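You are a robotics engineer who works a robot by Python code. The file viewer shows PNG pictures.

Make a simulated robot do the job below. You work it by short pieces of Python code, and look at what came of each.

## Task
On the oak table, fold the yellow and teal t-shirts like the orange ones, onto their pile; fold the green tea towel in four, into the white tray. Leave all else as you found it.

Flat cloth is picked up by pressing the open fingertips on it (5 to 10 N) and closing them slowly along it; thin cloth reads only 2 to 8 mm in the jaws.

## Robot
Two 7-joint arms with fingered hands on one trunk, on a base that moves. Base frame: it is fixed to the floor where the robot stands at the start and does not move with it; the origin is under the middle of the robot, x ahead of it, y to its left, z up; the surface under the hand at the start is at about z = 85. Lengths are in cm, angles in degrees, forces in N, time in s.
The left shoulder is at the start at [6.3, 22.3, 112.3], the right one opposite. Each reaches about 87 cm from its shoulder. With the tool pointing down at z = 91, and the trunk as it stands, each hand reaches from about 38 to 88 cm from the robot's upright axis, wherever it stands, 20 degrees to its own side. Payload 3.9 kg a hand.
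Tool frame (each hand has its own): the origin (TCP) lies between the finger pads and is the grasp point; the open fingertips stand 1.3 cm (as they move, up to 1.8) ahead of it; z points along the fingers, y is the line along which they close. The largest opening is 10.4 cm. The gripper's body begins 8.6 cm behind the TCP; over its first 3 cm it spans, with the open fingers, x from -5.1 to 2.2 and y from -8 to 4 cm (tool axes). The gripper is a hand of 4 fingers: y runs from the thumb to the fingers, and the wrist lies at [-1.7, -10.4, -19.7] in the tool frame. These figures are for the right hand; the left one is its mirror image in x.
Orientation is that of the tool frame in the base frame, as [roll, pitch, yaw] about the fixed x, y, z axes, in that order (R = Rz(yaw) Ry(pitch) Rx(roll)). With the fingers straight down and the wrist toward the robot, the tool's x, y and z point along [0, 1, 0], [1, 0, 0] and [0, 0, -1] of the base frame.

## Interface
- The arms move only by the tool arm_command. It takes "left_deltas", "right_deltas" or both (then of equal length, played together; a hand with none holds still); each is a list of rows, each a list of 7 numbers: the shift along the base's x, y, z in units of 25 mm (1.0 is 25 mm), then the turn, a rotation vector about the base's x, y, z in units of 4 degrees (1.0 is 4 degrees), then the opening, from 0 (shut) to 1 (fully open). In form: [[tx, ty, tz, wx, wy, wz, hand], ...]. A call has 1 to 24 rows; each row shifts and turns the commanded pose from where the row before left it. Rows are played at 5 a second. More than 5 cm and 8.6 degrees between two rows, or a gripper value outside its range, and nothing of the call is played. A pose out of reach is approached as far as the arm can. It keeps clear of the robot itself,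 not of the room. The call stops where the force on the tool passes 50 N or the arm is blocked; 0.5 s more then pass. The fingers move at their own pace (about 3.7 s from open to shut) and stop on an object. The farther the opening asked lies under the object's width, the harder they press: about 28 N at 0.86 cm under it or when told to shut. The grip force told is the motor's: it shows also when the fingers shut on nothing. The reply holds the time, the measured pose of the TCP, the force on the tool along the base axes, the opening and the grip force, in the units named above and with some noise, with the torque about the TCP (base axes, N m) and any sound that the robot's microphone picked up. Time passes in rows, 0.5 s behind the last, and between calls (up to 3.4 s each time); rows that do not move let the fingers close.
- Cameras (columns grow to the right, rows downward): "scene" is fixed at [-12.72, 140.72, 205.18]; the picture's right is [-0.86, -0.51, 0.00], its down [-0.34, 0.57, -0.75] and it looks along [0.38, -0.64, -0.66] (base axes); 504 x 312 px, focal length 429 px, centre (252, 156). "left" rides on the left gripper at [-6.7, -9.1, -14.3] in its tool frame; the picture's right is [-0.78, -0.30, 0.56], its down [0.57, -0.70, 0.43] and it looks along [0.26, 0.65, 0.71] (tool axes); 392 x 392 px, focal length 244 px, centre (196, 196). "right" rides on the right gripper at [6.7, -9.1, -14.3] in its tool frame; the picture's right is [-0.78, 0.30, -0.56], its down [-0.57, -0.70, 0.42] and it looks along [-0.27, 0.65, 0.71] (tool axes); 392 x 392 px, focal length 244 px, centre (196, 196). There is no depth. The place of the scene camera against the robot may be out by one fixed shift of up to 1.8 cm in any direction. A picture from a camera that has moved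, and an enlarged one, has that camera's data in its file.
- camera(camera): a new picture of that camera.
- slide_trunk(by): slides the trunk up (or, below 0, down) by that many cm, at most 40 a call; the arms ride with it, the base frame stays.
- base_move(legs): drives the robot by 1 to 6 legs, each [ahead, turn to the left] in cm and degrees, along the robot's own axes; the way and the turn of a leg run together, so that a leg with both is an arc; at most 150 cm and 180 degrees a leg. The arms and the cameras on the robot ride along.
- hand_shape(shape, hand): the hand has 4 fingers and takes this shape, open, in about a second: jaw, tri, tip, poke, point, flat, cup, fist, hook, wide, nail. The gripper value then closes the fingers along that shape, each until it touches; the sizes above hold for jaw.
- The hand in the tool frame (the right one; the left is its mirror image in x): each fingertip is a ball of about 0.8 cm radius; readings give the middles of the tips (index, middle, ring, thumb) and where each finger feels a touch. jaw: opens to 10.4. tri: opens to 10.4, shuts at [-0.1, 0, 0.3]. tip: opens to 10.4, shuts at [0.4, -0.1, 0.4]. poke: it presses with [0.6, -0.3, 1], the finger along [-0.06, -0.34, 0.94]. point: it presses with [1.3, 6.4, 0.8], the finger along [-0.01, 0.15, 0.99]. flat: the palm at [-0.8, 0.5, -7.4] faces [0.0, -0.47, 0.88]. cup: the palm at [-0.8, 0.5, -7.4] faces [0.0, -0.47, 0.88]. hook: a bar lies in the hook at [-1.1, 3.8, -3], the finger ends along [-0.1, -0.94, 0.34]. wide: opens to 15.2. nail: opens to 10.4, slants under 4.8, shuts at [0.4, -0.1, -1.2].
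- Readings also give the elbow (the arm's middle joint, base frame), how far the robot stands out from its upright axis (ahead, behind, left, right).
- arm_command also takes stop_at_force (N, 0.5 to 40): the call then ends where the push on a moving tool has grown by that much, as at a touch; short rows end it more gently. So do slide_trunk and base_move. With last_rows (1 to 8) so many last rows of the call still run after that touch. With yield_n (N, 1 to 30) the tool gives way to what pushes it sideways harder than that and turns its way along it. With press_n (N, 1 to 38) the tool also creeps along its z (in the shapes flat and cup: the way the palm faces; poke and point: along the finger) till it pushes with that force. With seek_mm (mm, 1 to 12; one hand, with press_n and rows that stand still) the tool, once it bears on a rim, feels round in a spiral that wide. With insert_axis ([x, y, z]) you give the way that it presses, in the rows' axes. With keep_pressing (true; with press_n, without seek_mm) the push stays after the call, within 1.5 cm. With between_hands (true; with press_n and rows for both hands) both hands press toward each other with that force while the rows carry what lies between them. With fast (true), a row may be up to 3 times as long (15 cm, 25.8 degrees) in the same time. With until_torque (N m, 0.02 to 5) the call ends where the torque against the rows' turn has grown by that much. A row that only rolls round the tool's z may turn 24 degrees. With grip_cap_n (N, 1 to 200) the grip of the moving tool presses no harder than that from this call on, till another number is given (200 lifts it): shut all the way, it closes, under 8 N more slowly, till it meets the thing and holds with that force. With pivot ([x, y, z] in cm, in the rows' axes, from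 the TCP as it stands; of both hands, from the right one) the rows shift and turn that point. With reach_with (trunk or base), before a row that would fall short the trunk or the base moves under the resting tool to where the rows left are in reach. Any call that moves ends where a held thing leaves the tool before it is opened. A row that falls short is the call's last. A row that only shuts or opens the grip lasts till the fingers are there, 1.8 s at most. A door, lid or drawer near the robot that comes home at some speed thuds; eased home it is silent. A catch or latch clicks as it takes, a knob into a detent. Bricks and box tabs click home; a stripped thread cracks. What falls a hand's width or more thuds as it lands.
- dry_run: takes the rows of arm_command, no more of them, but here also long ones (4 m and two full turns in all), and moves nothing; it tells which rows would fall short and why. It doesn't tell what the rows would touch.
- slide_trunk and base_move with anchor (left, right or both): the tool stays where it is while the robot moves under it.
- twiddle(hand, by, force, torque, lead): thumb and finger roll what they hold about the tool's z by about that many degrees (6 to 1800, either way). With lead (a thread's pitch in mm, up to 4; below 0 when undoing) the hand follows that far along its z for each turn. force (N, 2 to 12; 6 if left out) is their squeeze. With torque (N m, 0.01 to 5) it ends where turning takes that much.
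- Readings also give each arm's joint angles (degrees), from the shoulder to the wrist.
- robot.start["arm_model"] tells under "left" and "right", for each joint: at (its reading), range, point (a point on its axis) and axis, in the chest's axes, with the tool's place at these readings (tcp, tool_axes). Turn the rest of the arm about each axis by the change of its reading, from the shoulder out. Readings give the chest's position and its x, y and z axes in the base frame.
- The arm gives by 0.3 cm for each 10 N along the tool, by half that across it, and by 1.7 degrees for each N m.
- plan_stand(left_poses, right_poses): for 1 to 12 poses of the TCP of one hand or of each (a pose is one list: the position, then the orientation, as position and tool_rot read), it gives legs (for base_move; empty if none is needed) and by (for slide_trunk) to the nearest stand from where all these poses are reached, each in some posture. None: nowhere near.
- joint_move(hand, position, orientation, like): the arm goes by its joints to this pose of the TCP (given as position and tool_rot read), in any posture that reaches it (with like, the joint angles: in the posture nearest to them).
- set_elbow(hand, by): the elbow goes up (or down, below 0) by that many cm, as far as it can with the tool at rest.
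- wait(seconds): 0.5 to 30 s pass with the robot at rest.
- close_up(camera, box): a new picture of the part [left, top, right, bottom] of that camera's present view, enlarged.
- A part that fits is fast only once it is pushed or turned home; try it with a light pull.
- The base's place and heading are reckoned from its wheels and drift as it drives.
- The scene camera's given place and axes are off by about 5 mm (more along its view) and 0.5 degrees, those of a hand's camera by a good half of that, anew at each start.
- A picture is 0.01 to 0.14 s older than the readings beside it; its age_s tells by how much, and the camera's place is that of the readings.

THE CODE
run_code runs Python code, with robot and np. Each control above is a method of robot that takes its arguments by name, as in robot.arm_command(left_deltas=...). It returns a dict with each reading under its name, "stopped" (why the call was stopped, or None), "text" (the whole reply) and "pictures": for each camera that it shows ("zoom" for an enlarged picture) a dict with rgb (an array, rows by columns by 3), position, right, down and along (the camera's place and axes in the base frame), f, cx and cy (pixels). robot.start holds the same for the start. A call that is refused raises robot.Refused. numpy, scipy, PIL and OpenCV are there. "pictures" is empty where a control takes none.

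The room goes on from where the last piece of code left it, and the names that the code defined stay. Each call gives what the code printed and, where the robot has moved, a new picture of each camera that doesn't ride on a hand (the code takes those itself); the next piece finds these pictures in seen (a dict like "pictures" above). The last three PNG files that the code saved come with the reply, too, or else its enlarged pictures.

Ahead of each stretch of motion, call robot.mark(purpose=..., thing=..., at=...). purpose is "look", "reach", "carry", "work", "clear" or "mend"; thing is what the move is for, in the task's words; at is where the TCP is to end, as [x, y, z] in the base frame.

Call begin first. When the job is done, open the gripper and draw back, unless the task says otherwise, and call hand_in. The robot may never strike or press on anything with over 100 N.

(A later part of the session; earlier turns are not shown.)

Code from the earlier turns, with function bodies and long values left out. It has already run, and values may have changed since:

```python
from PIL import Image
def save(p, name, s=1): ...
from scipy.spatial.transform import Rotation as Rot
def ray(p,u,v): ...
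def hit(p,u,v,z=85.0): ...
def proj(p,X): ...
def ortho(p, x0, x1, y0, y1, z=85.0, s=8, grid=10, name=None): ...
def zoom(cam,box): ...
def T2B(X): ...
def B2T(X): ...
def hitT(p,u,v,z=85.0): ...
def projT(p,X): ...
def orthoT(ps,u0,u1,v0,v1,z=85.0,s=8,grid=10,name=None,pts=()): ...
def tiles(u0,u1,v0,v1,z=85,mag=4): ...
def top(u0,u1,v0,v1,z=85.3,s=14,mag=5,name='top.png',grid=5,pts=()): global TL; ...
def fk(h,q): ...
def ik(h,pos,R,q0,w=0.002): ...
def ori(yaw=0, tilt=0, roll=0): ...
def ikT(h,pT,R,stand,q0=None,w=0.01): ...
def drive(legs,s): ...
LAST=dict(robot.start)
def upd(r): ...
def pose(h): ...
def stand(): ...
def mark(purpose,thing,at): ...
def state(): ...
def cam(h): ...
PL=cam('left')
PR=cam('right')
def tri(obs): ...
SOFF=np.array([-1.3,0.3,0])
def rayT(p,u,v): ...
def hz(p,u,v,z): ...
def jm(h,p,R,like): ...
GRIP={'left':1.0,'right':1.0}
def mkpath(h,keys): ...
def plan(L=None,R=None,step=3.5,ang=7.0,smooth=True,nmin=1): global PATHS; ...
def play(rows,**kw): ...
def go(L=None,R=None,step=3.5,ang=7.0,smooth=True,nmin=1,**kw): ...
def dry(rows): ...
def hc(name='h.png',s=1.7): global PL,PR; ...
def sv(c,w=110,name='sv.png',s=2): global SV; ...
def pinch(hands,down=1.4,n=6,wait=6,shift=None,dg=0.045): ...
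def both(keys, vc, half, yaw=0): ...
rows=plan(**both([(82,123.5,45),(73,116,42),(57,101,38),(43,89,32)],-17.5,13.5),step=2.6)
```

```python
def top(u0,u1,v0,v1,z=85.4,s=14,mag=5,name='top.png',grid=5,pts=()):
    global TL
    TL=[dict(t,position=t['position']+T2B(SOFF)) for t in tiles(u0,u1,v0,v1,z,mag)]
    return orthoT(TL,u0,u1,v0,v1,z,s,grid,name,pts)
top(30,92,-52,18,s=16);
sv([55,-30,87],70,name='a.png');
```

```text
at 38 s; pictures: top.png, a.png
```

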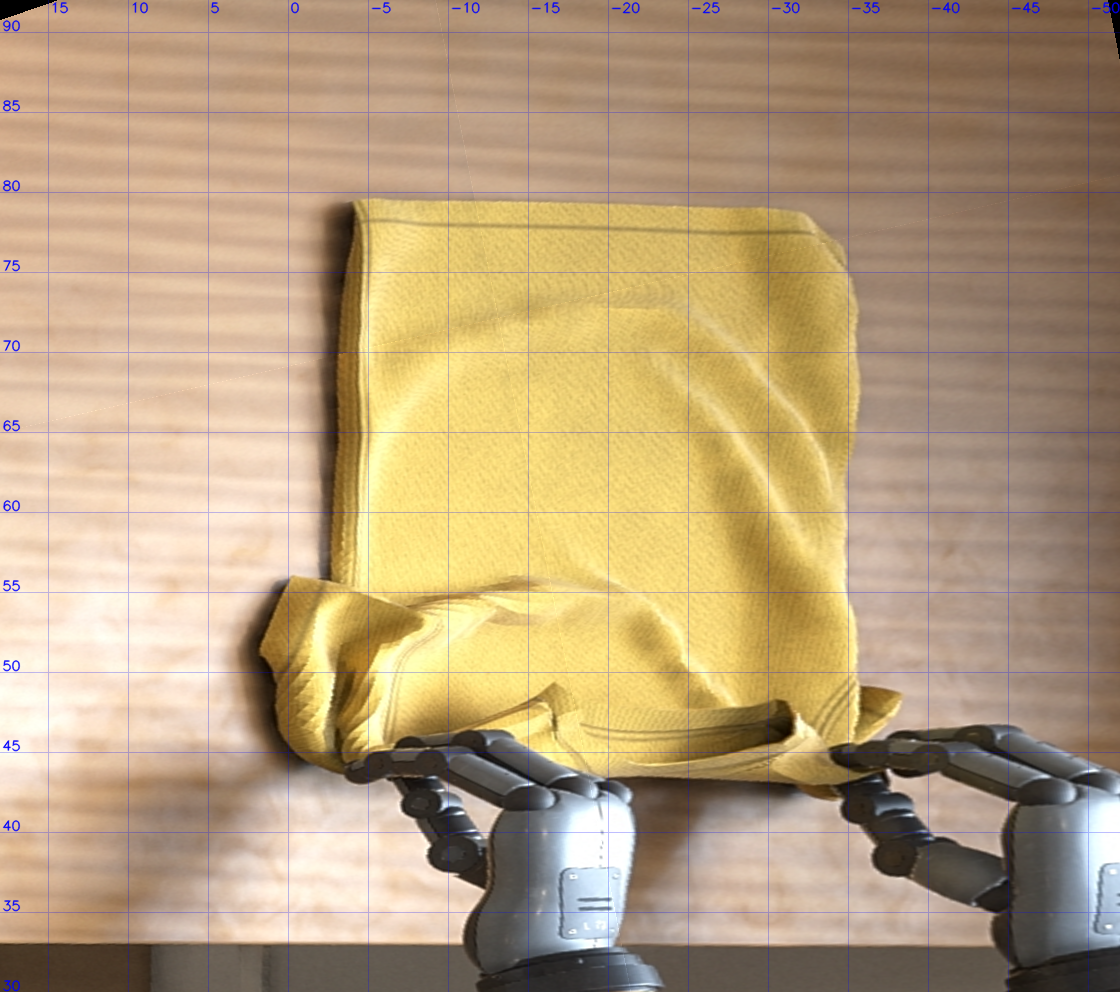

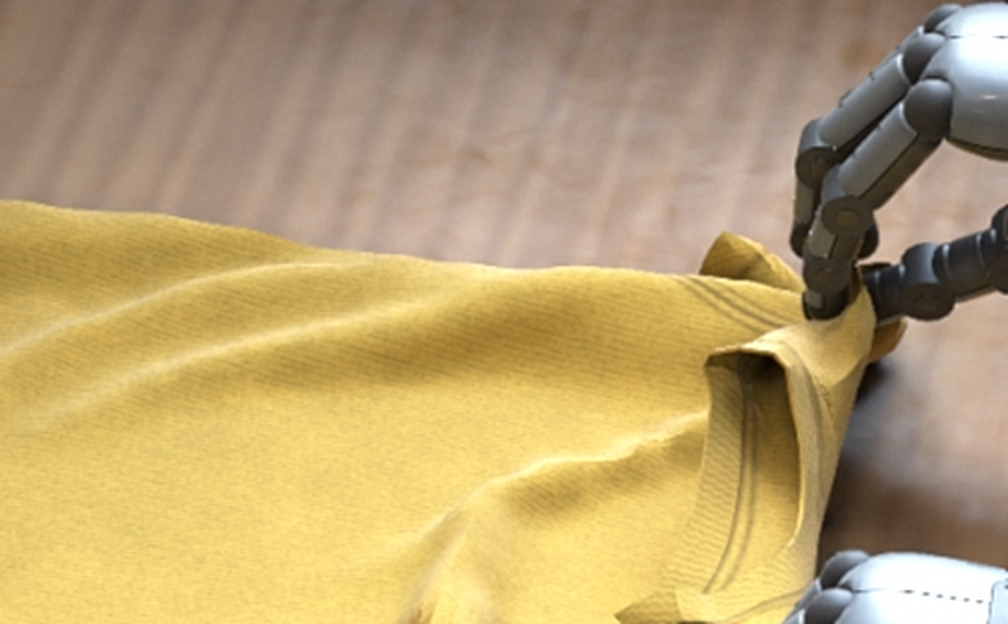

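```python
mark('clear','yellow t-shirt',[42,2,100])
go(**both([(42.3,87.8,28)],-17.5,13.7),step=1.0)
def grip(d,n=5):
    return play({h:np.array([[0,0,0,0,0,0,g]]*n,float) for h,g in d.items()})
grip({'left':.35,'right':.35},1)
go(L=[([40,-3,90.5],ori(0,25),.45),([44,6,103],ori(-10,5),.48)],R=[([40,-32,90.5],ori(0,25),.45),([44,-40,103],ori(10,5),.48)],step=2.5)
state(); top(30,92,-52,18,s=16); hc()
```

```text
["left joints allow a turn about the tool's z of: [120.0, -120.0]", "right joints allow a turn about the tool's z of: [80.0, -100.0]"]
["left joints allow a turn about the tool's z of: [120.0, -120.0]", "right joints allow a turn about the tool's z of: [80.0, -100.0]"]
["right hand out of reach, approached as far as the arm can: row 2 (row 2: the arm would meet the robot's body; short by 1.8 cm and 3.0 degrees)", "left joints allow a turn about the tool's z of: [0.0, 0.0]", "right joints allow a turn about the tool's z of: [0.0, -70.0]"]
left [39.9 -2.6 91.5] z [ 0.39 -0.01 -0.92] y [ 0.92 -0.01  0.39] F [ 0.6  0.3 -0.2] w 4.58 g 0.0 q [-37.  56. -46. 144. -57. -54.  84.] el [  1.  26. 110.]
right [ 40.3 -31.8  89.8] z [ 0.43  0.   -0.9 ] y [ 0.9  -0.    0.43] F [ 0.2 -0.1 -0.2] w 4.52 g 0.0 q [-33.  49. -50. 138. -62. -54.  84.] el [  1. -60. 107.]
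stand [  7.7 -18.6  -0.4 124.2] stopped None t 42.2
at 42 s; pictures: scene, top.png, h.png
```

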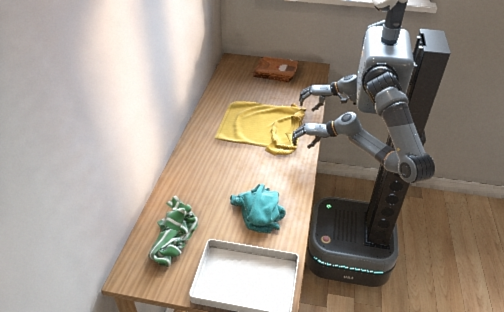

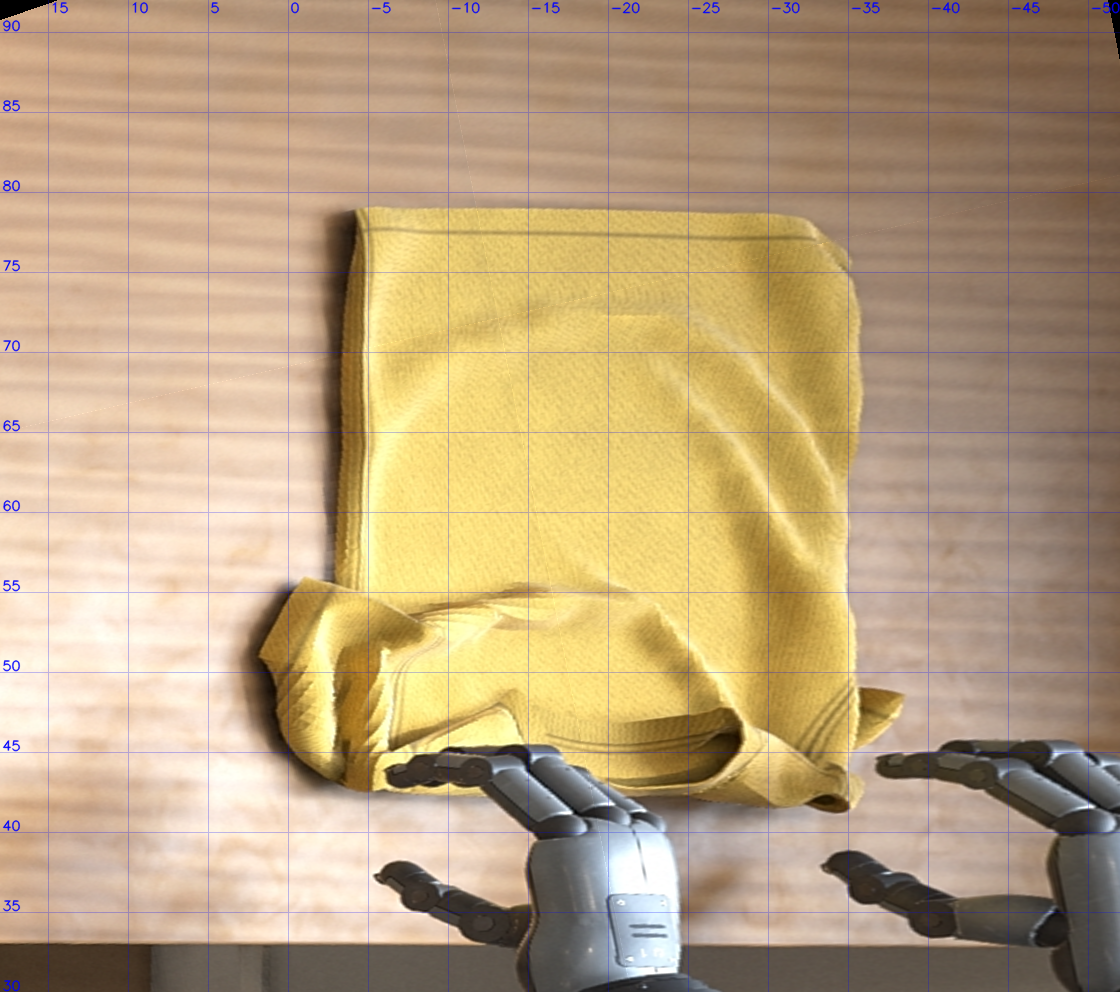

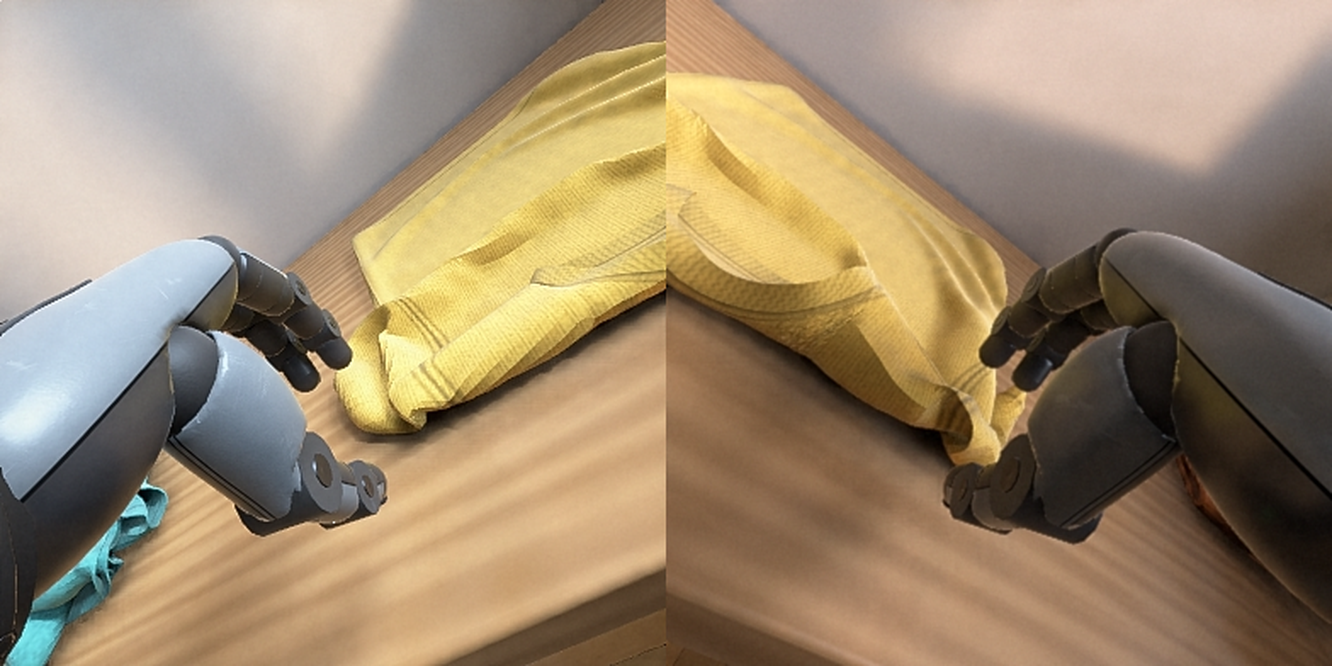

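```python
mark('reach','yellow t-shirt',[50,5,99])
rows=plan(L=[([42,0,95],ori(-10,10),.45),([49,6,99],ori(-20,0),.45)],R=[([42,-34,94],ori(10,10),.45),([47,-42,99],ori(20,0),.45)],step=2.5)
dry(rows); play(rows); state(); hc(s=2)
a=orthoT(PL,33,68,-20,15,z=86,s=20,grid=5);b=orthoT(PR,33,68,-50,-15,z=86,s=20,grid=5)
Image.fromarray(np.hstack([a,b])).save('a.png')
```

```text
7 rows: left hand would fall short: row 1, 2, 3, 4, 5, 6, 7 (row 1: joint 4 at its end (1 is at the shoulder); short by 1.5 cm and 5.0 degrees; another posture of the arm reaches the last pose; with reach_with the robot looks for a place from which the rows are in reach)
right hand would fall short: row 2, 3, 4, 5, 6, 7 (row 2: joint 4 at its end (1 is at the shoulder); short by 2.0 cm and 7.0 degrees; another posture of the arm reaches the last pose; with reach_with the robot looks for a place from which the rows are in reach)
left fingertips at the last pose, as now bent (base frame): [[47.3, 21.2, 98.6], [47.3, 23.3, 98.6], [47.3, 25.4, 99.0], [41.0, 22.2, 98.6]]
right fingertips at the last pose, as now bent (base frame): [[60.2, -20.9, 98.6], [61.6, -22.5, 98.6], [62.9, -24.1, 98.9], [56.0, -25.7, 98.6]]
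['left hand out of reach, approached as far as the arm can: row 1 (row 1: joint 4 at its end (1 is at the shoulder); short by 1.5 cm and 5.0 degrees)', "left joints allow a turn about the tool's z of: [0.0, 0.0]", "right joints allow a turn about the tool's z of: [0.0, 0.0]"]
left [40.  -2.4 91.6] z [ 0.39 -0.01 -0.92] y [ 0.92 -0.02  0.39] F [0.2 0.2 0. ] w 4.81 g 0.1 q [-48.  40. -38. 144. -56. -43.  68.] el [ -5.  19. 109.]
right [ 40.8 -32.2  91.4] z [ 0.34  0.01 -0.94] y [0.94 0.07 0.34] F [ 0.1 -0.1  0. ] w 4.76 g 0.1 q [-47.  27. -41. 144. -45. -43.  44.] el [ -7. -49. 105.]
stand [  7.7 -18.6  -0.4 124.1] stopped None t 43.8
at 44 s; pictures: scene, h.png, a.png
```

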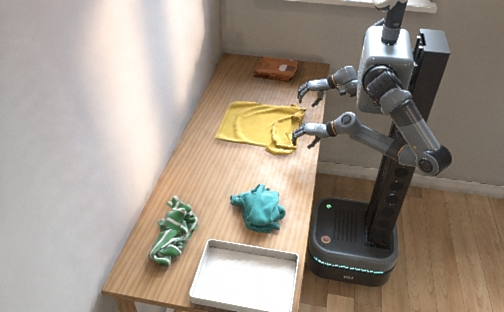

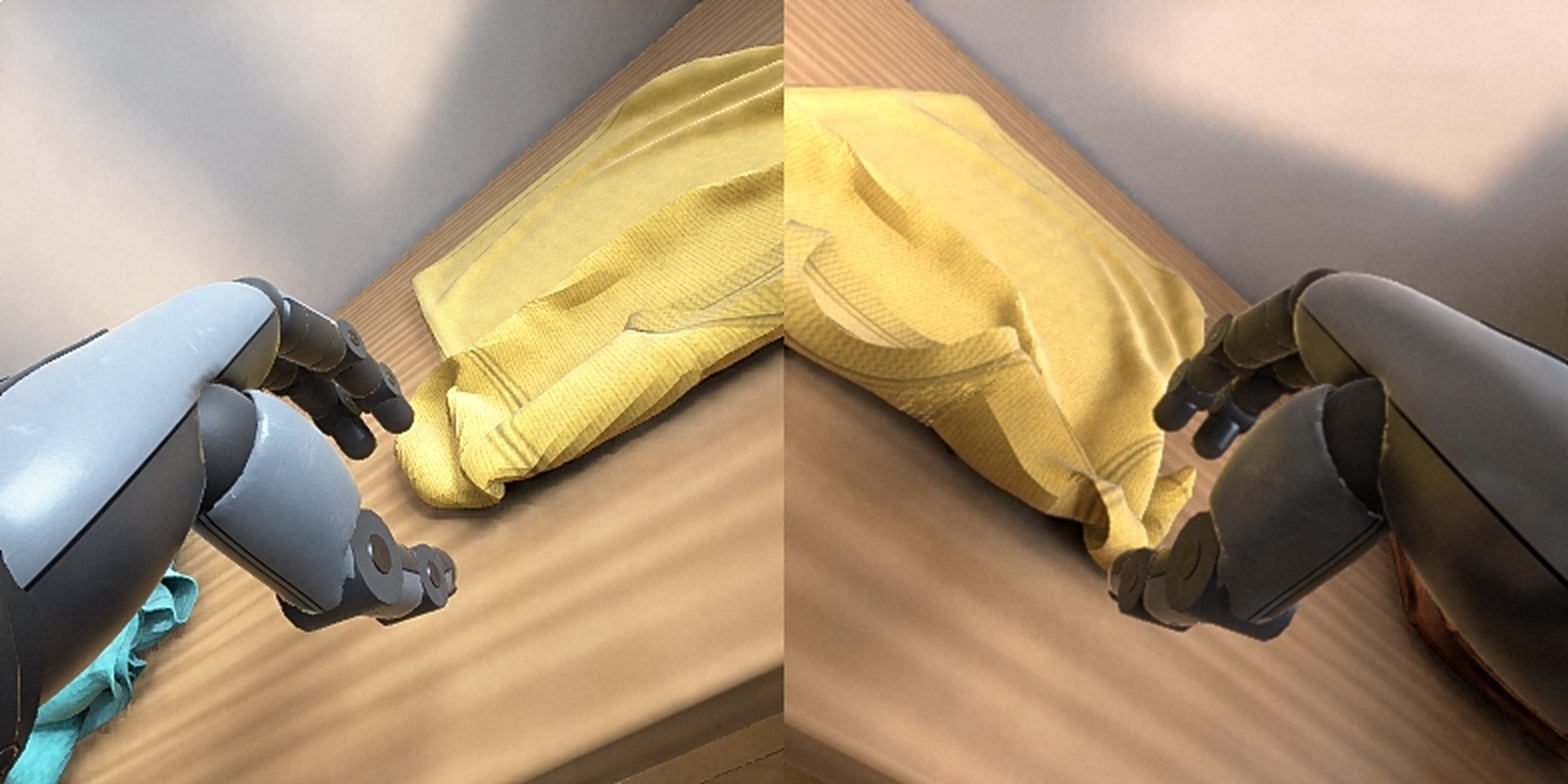

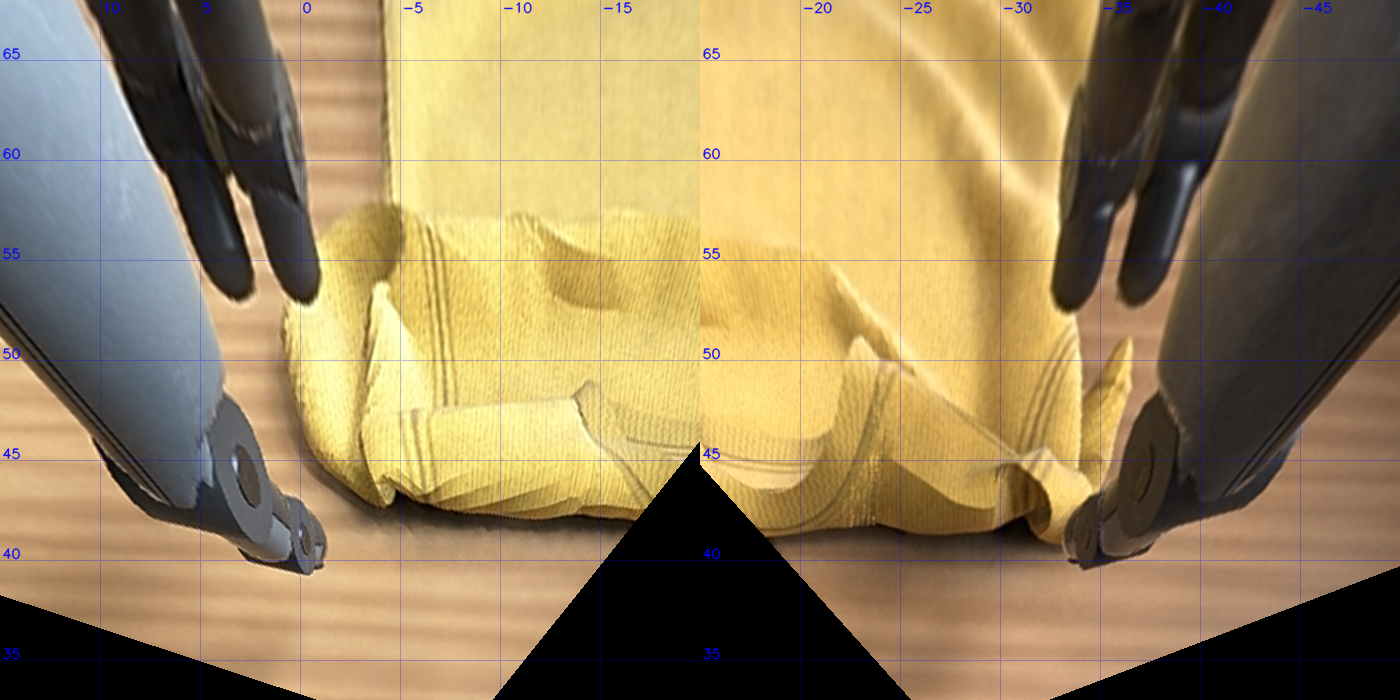

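```python
def dry(rows,show=False):
    N=len(next(iter(rows.values()))); k=int(np.ceil(N/24)); out={}
    for h,v in rows.items():
        o=[]
        for i in range(0,N,k):
            c=v[i:i+k]; rr=Rot.identity()
            for x in c: rr=Rot.from_rotvec(np.radians(x[3:6]*4))*rr
            o.append(list(c[:,:3].sum(0))+list(np.degrees(rr.as_rotvec())/4)+[c[-1,6]])
        out[h+'_deltas']=[[float(a) for a in x] for x in o]
    t=robot.dry_run(**out)['text']; ok='fall short' not in t
    if show or not ok: print(N,'rows:',[l for l in t.split('\n') if 'fingertips' not in l])
    return ok
class Short(Exception): pass
def play(rows,**kw):
    N=len(next(iter(rows.values()))); k=int(np.ceil(N/24)); idx=np.linspace(0,N,k+1).round().astype(int)
    for a,b in zip(idx[:-1],idx[1:]):
        r=upd(robot.arm_command(**{h+'_deltas':v[a:b].tolist() for h,v in rows.items()},**kw))
        for h,v in rows.items(): GRIP[h]=float(v[b-1,6])
        extra=[l for l in r['text'].split('\n') if not l.startswith(('time','left_','right_','trunk travel','robot x','stands out','chest ','left joints allow','right joints allow'))]
        if extra: print(extra)
        if r['stopped'] or 'out of reach' in r['text']:
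            print('STOPPED',r['stopped']); state(); raise Short()
    return r
def go(L=None,R=None,step=3.5,ang=7.0,smooth=True,nmin=1,**kw):
    rows=plan(L,R,step,ang,smooth,nmin)
    if not dry(rows): raise Short()
    return play(rows,**kw)
mark('reach','yellow t-shirt',[50,6,98])
upd(robot.slide_trunk(by=6))
go(L=[([49,6,98],ori(-20,0),.45)],R=[([46,-41,98],ori(20,0),.45)],step=2.5)
state(); hc(s=2)
a=orthoT(PL,33,68,-20,15,z=86,s=20,grid=5);b=orthoT(PR,33,68,-50,-15,z=86,s=20,grid=5)
Image.fromarray(np.hstack([a,b])).save('a.png')
```

```text
6 rows: ['left hand would fall short: row 1, 2, 3, 4, 5, 6 (row 1: joint 4 at its end (1 is at the shoulder); short by 2.3 cm and 5.0 degrees; another posture of the arm reaches the last pose; with reach_with the robot looks for a place from which the rows are in reach)', 'right hand would fall short: row 1, 2, 3, 4, 5, 6 (row 1: joint 4 at its end (1 is at the shoulder); short by 2.0 cm and 4.0 degrees; another posture of the arm reaches the last pose; with reach_with the robot looks for a place from which the rows are in reach)']
Traceback (most recent call last):
  File "code19", line 31, in <module>
    go(L=[([49,6,98],ori(-20,0),.45)],R=[([46,-41,98],ori(20,0),.45)],step=2.5)
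    ~~^^^^^^^^^^^^^^^^^^^^^^^^^^^^^^^^^^^^^^^^^^^^^^^^^^^^^^^^^^^^^^^^^^^^^^^^^
  File "code19", line 27, in go
    if not dry(rows): raise Short()
                      ^^^^^^^^^^^^^
Short
at 45 s; pictures: scene
```

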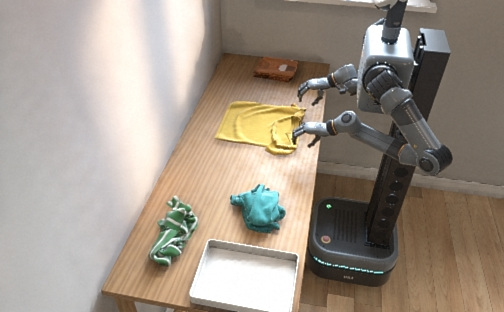

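```python
print(LAST['text']); state()
for d in [([4,0,0],0),([4,0,0],-5),([4,2,-1],0)]:
    v=list(T2B(d[0])/2.5)+list(T2B([0,-d[1]/4,0]))+[.45]
    print(d,robot.dry_run(left_deltas=[v]*3,right_deltas=[v]*3)['text'])
```

```text
time: 44.7
left_position: [38.42, 11.33, 92.29]
left_tool_rot: [157.2, 0.1, 108.3]
left_force: [0.6, 0.0, -0.5]
left_ft_torque: [0.01, -0.01, 0.01]
left_grip_width: 4.81
left_grasp_force: 0.1
left_shape: jaw
left_fingertips: [[-0.97, 3.22, 0.39], [1.06, 3.19, 0.41], [3.2, 3.19, 0.0], [-0.07, -3.32, 0.23]]
left_joint angles: [-48.7, 40.8, -37.7, 144.4, -55.3, -42.8, 67.6]
left_elbow: [-11.49, 16.41, 109.3]
right_position: [49.29, -16.53, 92.15]
right_tool_rot: [160.0, 0.5, 113.5]
right_force: [0.3, 0.1, -0.1]
right_ft_torque: [0.01, 0.03, -0.01]
right_grip_width: 4.78
right_grasp_force: 0.2
right_shape: jaw
right_fingertips: [[1.0, 3.2, 0.41], [-1.07, 3.22, 0.39], [-3.22, 3.24, 0.02], [0.05, -3.28, 0.3]]
right_joint angles: [-47.0, 27.1, -41.1, 144.4, -45.0, -43.7, 44.0]
right_elbow: [10.3, -48.71, 105.81]
trunk travel left (down, up): [-69.9, 24.1]
robot x, y, heading: [13.56, -14.92, 19.3]
stands out: [39.0, 24.0, 45.0, 38.0]
chest position: [13.42, -14.51, 124.55]
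chest axes: [[0.9451, 0.3267, -0.0003], [-0.3267, 0.9451, -0.0001], [0.0003, 0.0002, 1.0]]
stops so far: 1
stopped: the arm was blocked (arm near the robot's body); the commanded pose is now the measured one
left [40.  -2.3 92.3] z [ 0.39 -0.01 -0.92] y [ 0.92 -0.02  0.39] F [ 0.6 -0.2 -0.5] w 4.81 g 0.1 q [-49.  41. -38. 144. -55. -43.  68.] el [ -5.  19. 109.]
right [ 40.8 -32.2  92.1] z [ 0.34  0.01 -0.94] y [0.94 0.07 0.34] F [ 0.3 -0.  -0.1] w 4.78 g 0.2 q [-47.  27. -41. 144. -45. -44.  44.] el [ -7. -49. 106.]
stand [  7.7 -18.6  -0.4 124.6] stopped the arm was blocked (arm near the robot's body); the commanded pose is now the measured one t 44.7
([4, 0, 0], 0) every row is in reach
left fingertips at the last pose, as now bent (base frame): [[53.1, 15.2, 93.2], [52.4, 17.2, 93.2], [51.6, 19.2, 93.5], [47.0, 14.3, 90.7]]
right fingertips at the last pose, as now bent (base frame): [[63.2, -10.4, 92.7], [64.0, -12.4, 92.8], [64.7, -14.3, 93.1], [57.9, -13.8, 90.6]]
([4, 0, 0], -5) left hand would fall short: row 1, 2, 3 (row 1: joint 4 at its end (1 is at the shoulder); short by 4.0 cm and 5.0 degrees; another posture of the arm reaches the last pose; with reach_with the robot looks for a place from which the rows are in reach)
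right hand would fall short: row 1, 2, 3 (row 1: joint 4 at its end (1 is at the shoulder); short by 4.0 cm and 5.0 degrees; another posture of the arm reaches the last pose; with reach_with the robot looks for a place from which the rows are in reach)
left fingertips at the last pose, as now bent (base frame): [[53.2, 15.3, 92.3], [52.5, 17.3, 92.3], [51.8, 19.3, 92.7], [46.7, 14.2, 91.5]]
right fingertips at the last pose, as now bent (base frame): [[63.2, -10.4, 91.9], [64.1, -12.3, 91.9], [64.9, -14.3, 92.2], [57.7, -13.9, 91.4]]
([4, 2, -1], 0) every row is in reach
left fingertips at the last pose, as now bent (base frame): [[51.0, 20.9, 90.2], [50.4, 22.9, 90.2], [49.5, 24.8, 90.5], [45.0, 19.9, 87.7]]
right fingertips at the last pose, as now bent (base frame): [[61.1, -4.8, 89.7], [62.0, -6.7, 89.8], [62.7, -8.7, 90.1], [55.9, -8.2, 87.6]]
at 45 s; pictures: scene
```

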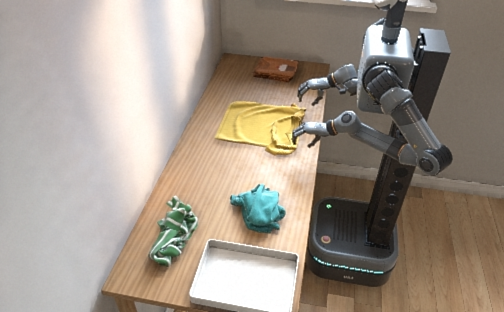

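```python
mark('reach','yellow t-shirt',[50,7,96])
go(L=[([45,1,93],ori(0,22),.45),([50,7,96],ori(-20,3),.45)],R=[([45,-35.5,93],ori(5,20),.45),([48,-43,96],ori(20,3),.45)],step=2.5)
state(); hc(s=2)
a=orthoT(PL,33,68,-20,15,z=86,s=20,grid=5);b=orthoT(PR,33,68,-50,-15,z=86,s=20,grid=5)
Image.fromarray(np.hstack([a,b])).save('a.png')
```

```text
7 rows: ['left hand would fall short: row 1, 3, 4, 5, 6, 7 (row 1: joint 4 at its end (1 is at the shoulder); short by 2.0 cm and 1.0 degrees; another posture of the arm reaches the last pose; with reach_with the robot looks for a place from which the rows are in reach)', 'right hand would fall short: row 1, 2, 3, 4, 5, 6, 7 (row 1: joint 4 at its end (1 is at the shoulder); short by 2.2 cm and 0.0 degrees; another posture of the arm reaches the last pose; with reach_with the robot looks for a place from which the rows are in reach)']
Traceback (most recent call last):
  File "code21", line 3, in <module>
    go(L=[([45,1,93],ori(0,22),.45),([50,7,96],ori(-20,3),.45)],R=[([45,-35.5,93],ori(5,20),.45),([48,-43,96],ori(20,3),.45)],step=2.5)
    ~~^^^^^^^^^^^^^^^^^^^^^^^^^^^^^^^^^^^^^^^^^^^^^^^^^^^^^^^^^^^^^^^^^^^^^^^^^^^^^^^^^^^^^^^^^^^^^^^^^^^^^^^^^^^^^^^^^^^^^^^^^^^^^^^^^
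  File "code19", line 27, in go
    if not dry(rows): raise Short()
                      ^^^^^^^^^^^^^
Short
at 45 s; pictures: scene
```

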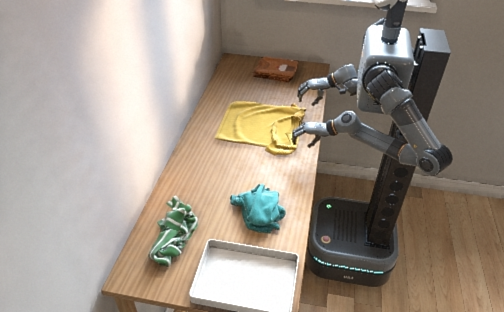

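```python
pl,Rl=pose('left');pr,Rr=pose('right')
def swd(h,p,R):
    su,sv_,sh,cz=stand(); sg=1 if h=='left' else -1
    S=Rot.from_euler('z',sh,degrees=True).apply([7,sg*22,0])+[su,sv_,cz]
    return np.linalg.norm(np.array(p)+R@[sg*1.68,-10.45,-19.65]-S)
print(swd('left',pl,Rl),swd('right',pr,Rr))
for dz,du in [(0,5),(-.5,5),(0,8)]:
  for zf in [94,96]:
    rows=plan(L=[(pl+[du,1,dz],Rl,.45),([51,7,zf],ori(-20,3),.45)],R=[(pr+[du,-1,dz],Rr,.45),([50,-43,zf],ori(20,3),.45)],step=3.5)
    print(dz,du,zf,dry(rows),[round(swd('left',p,R),1) for p,R in zip(PATHS['left'][0],PATHS['left'][1].as_matrix())],[round(swd('right',p,R),1) for p,R in zip(PATHS['right'][0],PATHS['right'][1].as_matrix())])
```

```text
20.14319319153241 20.91018800544289
0 5 94 True [np.float64(20.1), np.float64(21.6), np.float64(22.7), np.float64(23.8), np.float64(25.5), np.float64(27.6), np.float64(29.8)] [np.float64(20.9), np.float64(22.6), np.float64(23.7), np.float64(24.4), np.float64(25.6), np.float64(27.0), np.float64(28.8)]
6 rows: ['left hand would fall short: row 4, 5, 6 (row 4: joint 4 at its end (1 is at the shoulder); short by 2.5 cm and 6.0 degrees; another posture of the arm reaches the last pose; with reach_with the robot looks for a place from which the rows are in reach)']
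0 5 96 False [np.float64(20.1), np.float64(21.6), np.float64(22.7), np.float64(23.6), np.float64(25.1), np.float64(27.0), np.float64(29.1)] [np.float64(20.9), np.float64(22.6), np.float64(23.6), np.float64(24.3), np.float64(25.2), np.float64(26.4), np.float64(28.1)]
-0.5 5 94 True [np.float64(20.1), np.float64(22.0), np.float64(23.1), np.float64(24.1), np.float64(25.7), np.float64(27.7), np.float64(29.8)] [np.float64(20.9), np.float64(23.0), np.float64(24.0), np.float64(24.8), np.float64(25.8), np.float64(27.2), np.float64(28.8)]
-0.5 5 96 True [np.float64(20.1), np.float64(22.0), np.float64(23.1), np.float64(24.0), np.float64(25.4), np.float64(27.1), np.float64(29.1)] [np.float64(20.9), np.float64(23.0), np.float64(24.0), np.float64(24.6), np.float64(25.4), np.float64(26.6), np.float64(28.1)]
0 8 94 True [np.float64(20.1), np.float64(21.9), np.float64(23.6), np.float64(24.5), np.float64(25.2), np.float64(26.3), np.float64(27.9), np.float64(29.8)] [np.float64(20.9), np.float64(23.1), np.float64(24.9), np.float64(25.5), np.float64(25.7), np.float64(26.2), np.float64(27.2), np.float64(28.8)]
0 8 96 True [np.float64(20.1), np.float64(21.9), np.float64(23.6), np.float64(24.5), np.float64(25.0), np.float64(25.9), np.float64(27.3), np.float64(29.1)] [np.float64(20.9), np.float64(23.1), np.float64(24.9), np.float64(25.5), np.float64(25.6), np.float64(25.8), np.float64(26.6), np.float64(28.1)]
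at 45 s; pictures: scene
```

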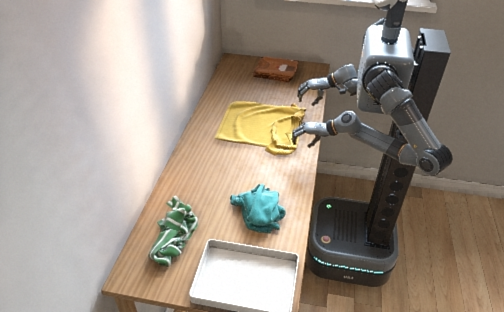

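```python
go(L=[(pl+[8,1,0],Rl,.45),([51,7,96],ori(-20,3),.45)],R=[(pr+[8,-1,0],Rr,.45),([50,-43,96],ori(20,3),.45)],step=3.5)
r=upd(robot.slide_trunk(by=5))
state(); hc(s=2)
a=orthoT(PL,33,68,-20,15,z=86,s=20,grid=5);b=orthoT(PR,33,68,-50,-15,z=86,s=20,grid=5)
Image.fromarray(np.hstack([a,b])).save('a.png')
top(33,85,-50,15,s=18);
```

```text
['stops so far: 1']
left [ 51.    6.8 100.9] z [ 0.05 -0.02 -1.  ] y [ 0.94 -0.34  0.06] F [0.1 0.2 0.2] w 4.7 g 0.1 q [  5. 109. -42. 143.  20. -27.  75.] el [ 18.  32. 137.]
right [ 50.  -43.1 100.8] z [ 0.05  0.02 -1.  ] y [0.94 0.34 0.05] F [ 0.1 -0.  -0.1] w 4.67 g 0.0 q [-14.  14.  -2. 143.  23. -88.  -7.] el [ 10. -47. 102.]
stand [  7.7 -18.6  -0.4 129.6] stopped None t 49.4
at 49 s; pictures: scene, h.png, a.png, top.png
```

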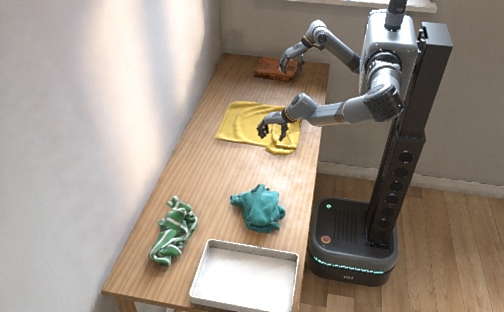

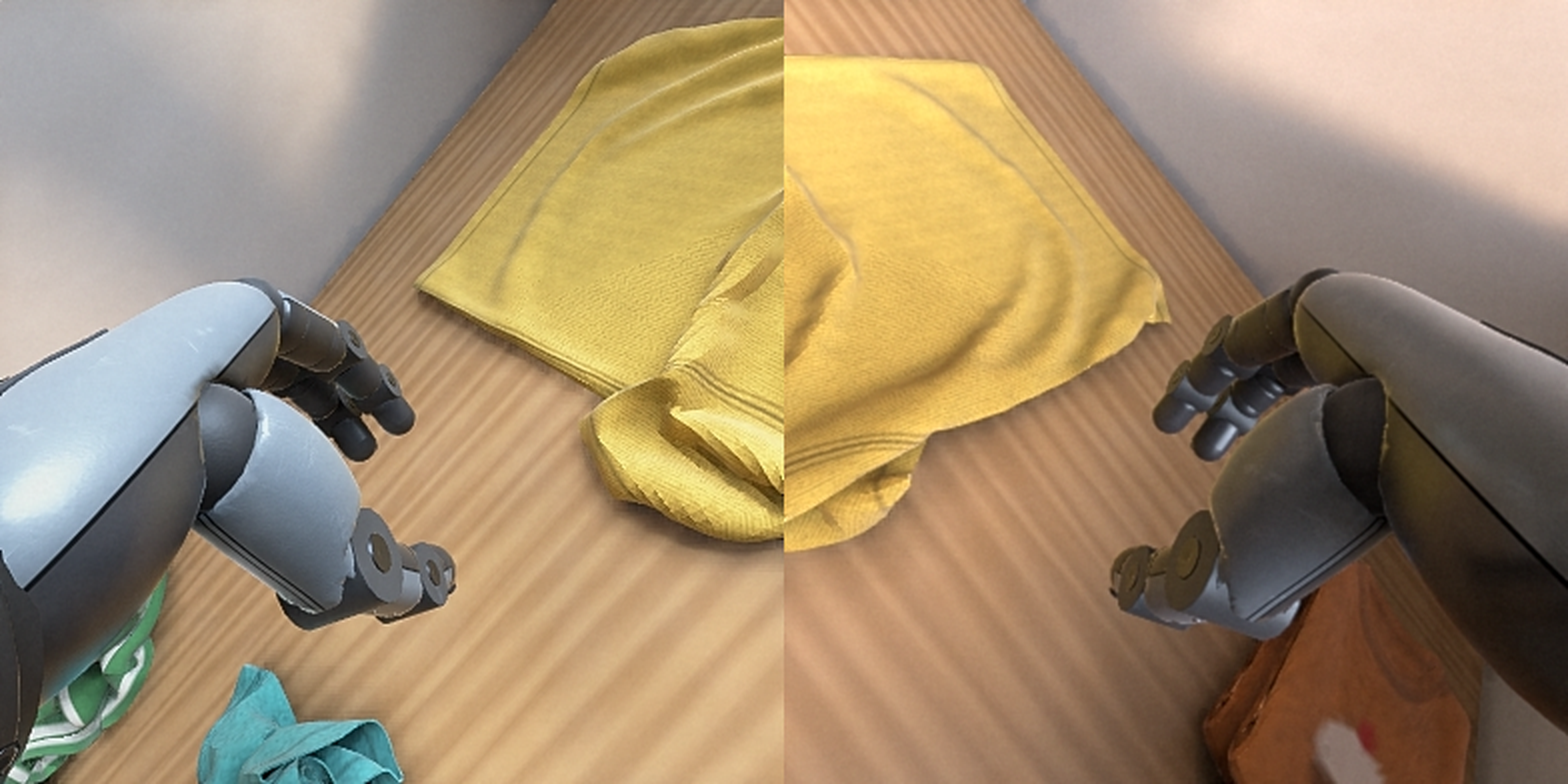

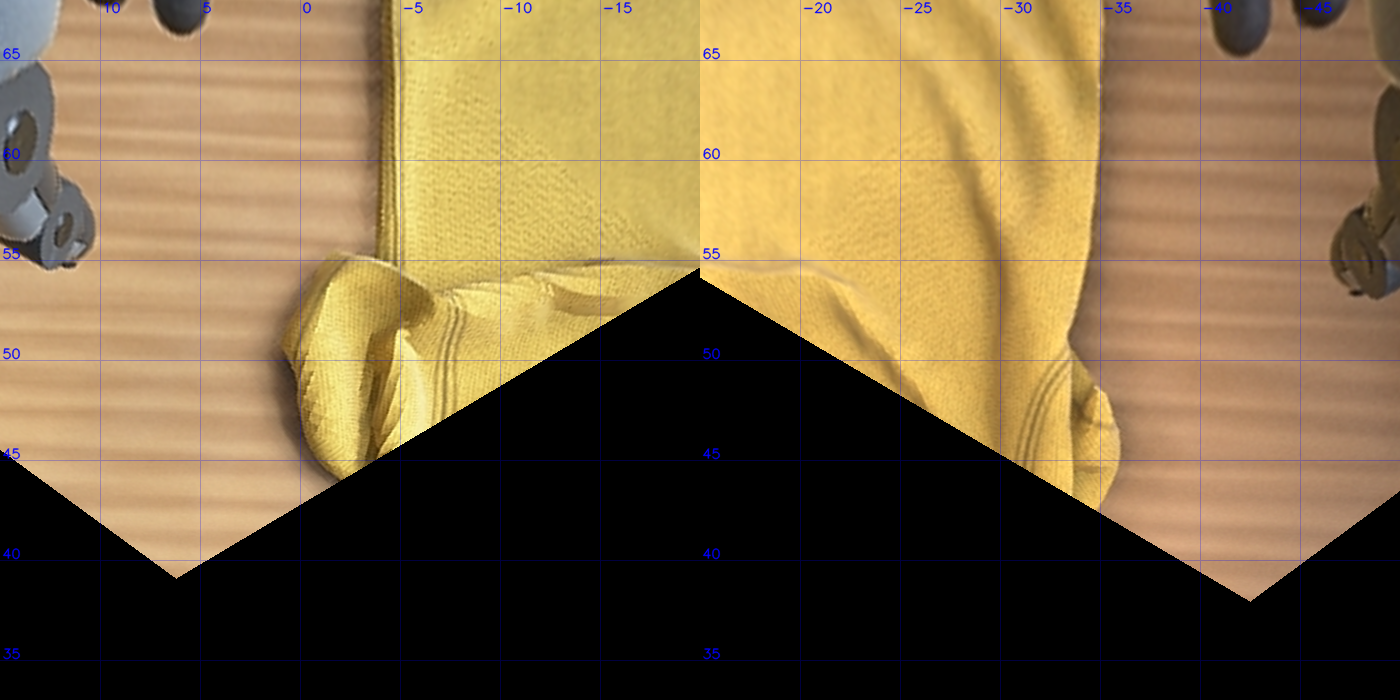

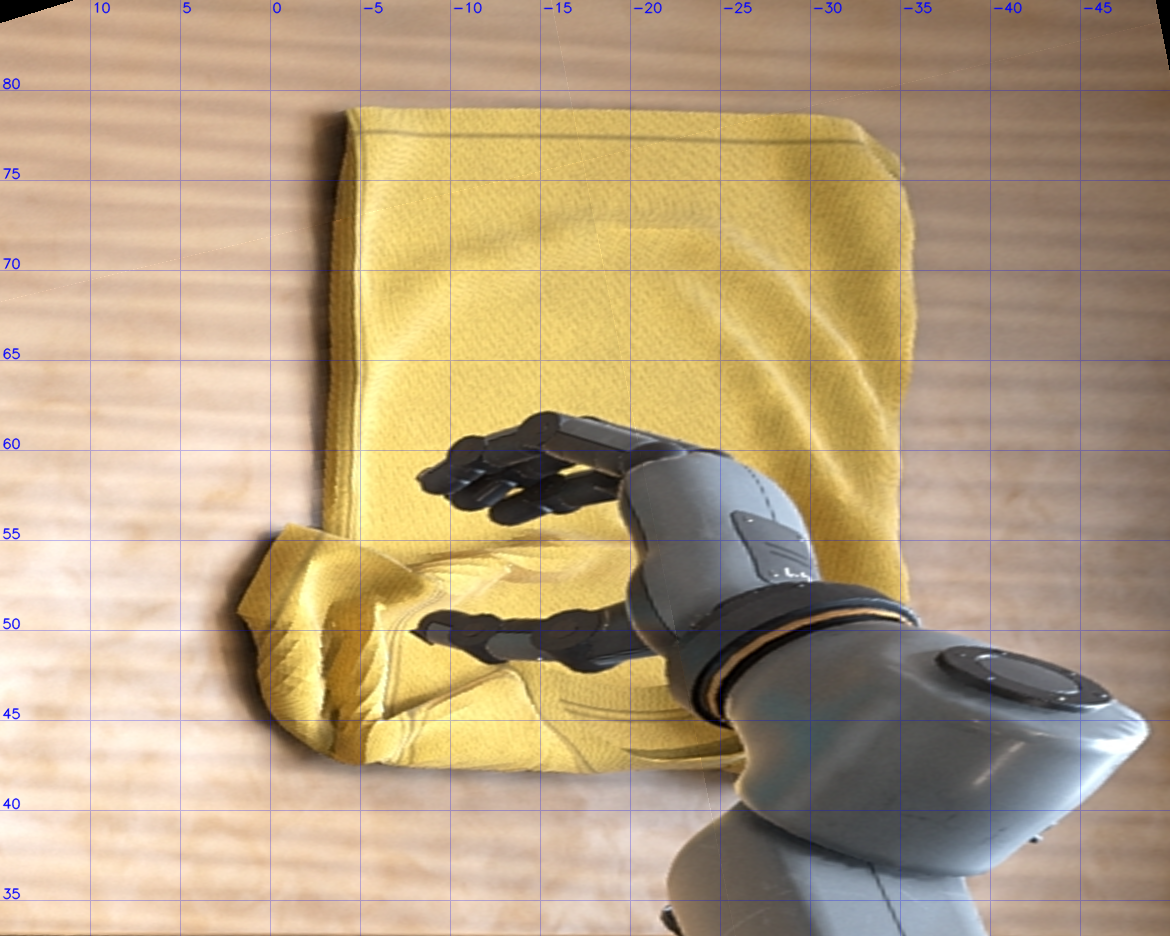

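```python
ZL=zoom('left',[280,175,392,287]);ZR=zoom('right',[0,195,90,285])
im=Image.fromarray(np.hstack([ZL['rgb'],ZR['rgb']]).astype(np.uint8)); im.resize((1568,784),Image.LANCZOS).save('a.png')
sv([50,-3,86],50,name='b.png');
```

```text
at 49 s; pictures: a.png, b.png
```

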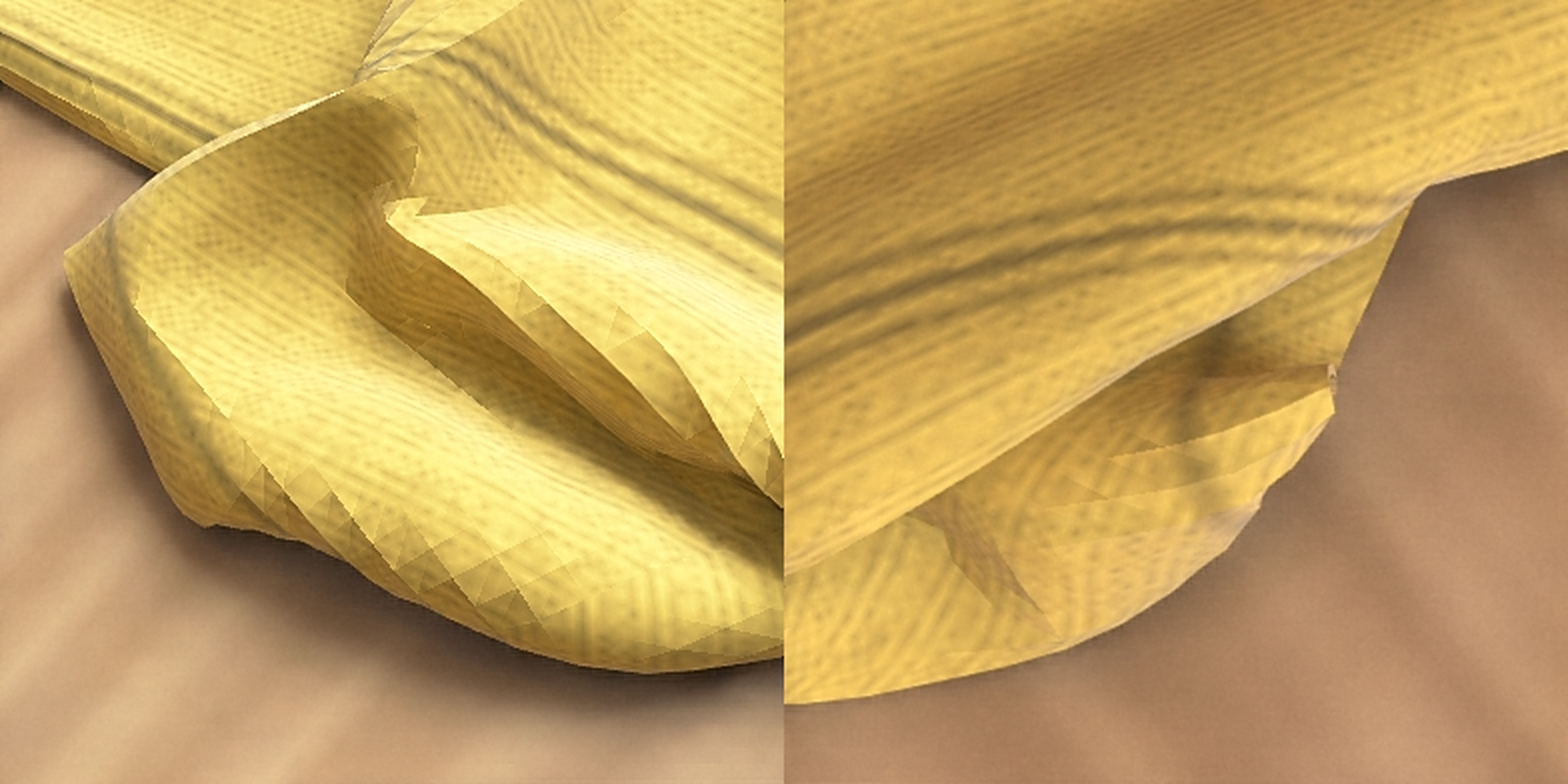

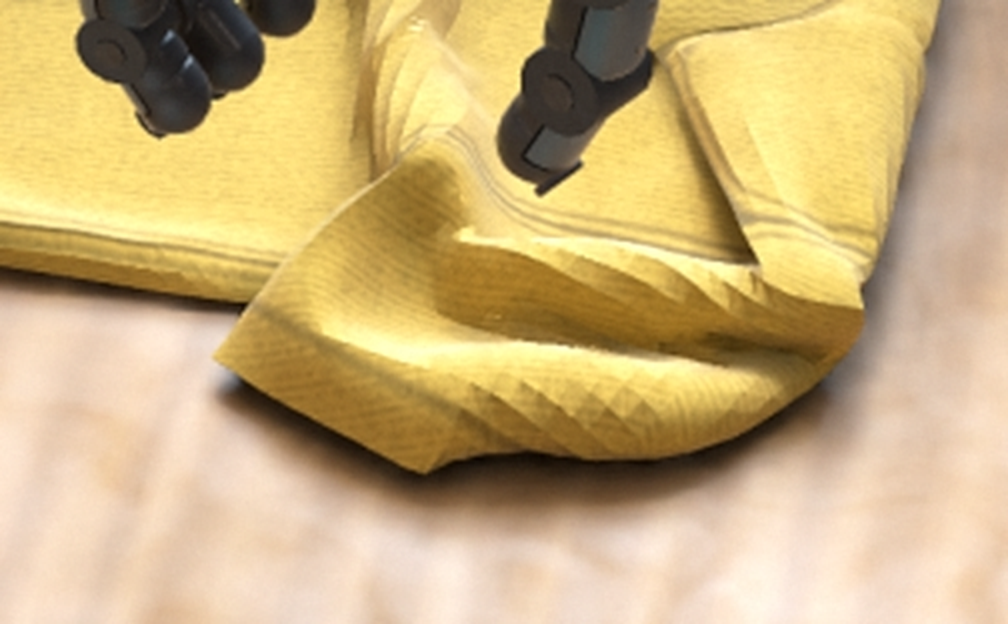

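```python
mark('reach','yellow t-shirt',[51.5,-0.2,86.5])
go(L=[([52,2,94],ori(-15,0),.42),([51.8,-0.3,89.5],ori(-10,0),.42)],R=[([49,-39,94],ori(12,0),.38),([47.2,-35.3,89.5],ori(5,0),.38)],step=2.5)
state(); hc(s=2)
```

```text
['stops so far: 1']
left [51.7 -0.3 89.6] z [-0.01 -0.   -1.  ] y [ 0.98 -0.18 -0.01] F [ 0.1 -0.  -0.5] w 4.41 g 0.0 q [  9.  68. -55. 130.   8. -56.  68.] el [ 20.  30. 117.]
right [ 47.2 -35.3  89.5] z [-0. -0. -1.] y [ 1.    0.09 -0.  ] F [ 0.2 -0.1 -0.1] w 3.97 g 0.1 q [-25.  13. -28. 132. -10. -69.  19.] el [  4. -45. 103.]
stand [  7.7 -18.6  -0.4 129.6] stopped None t 51.7
at 52 s; pictures: scene, h.png
```

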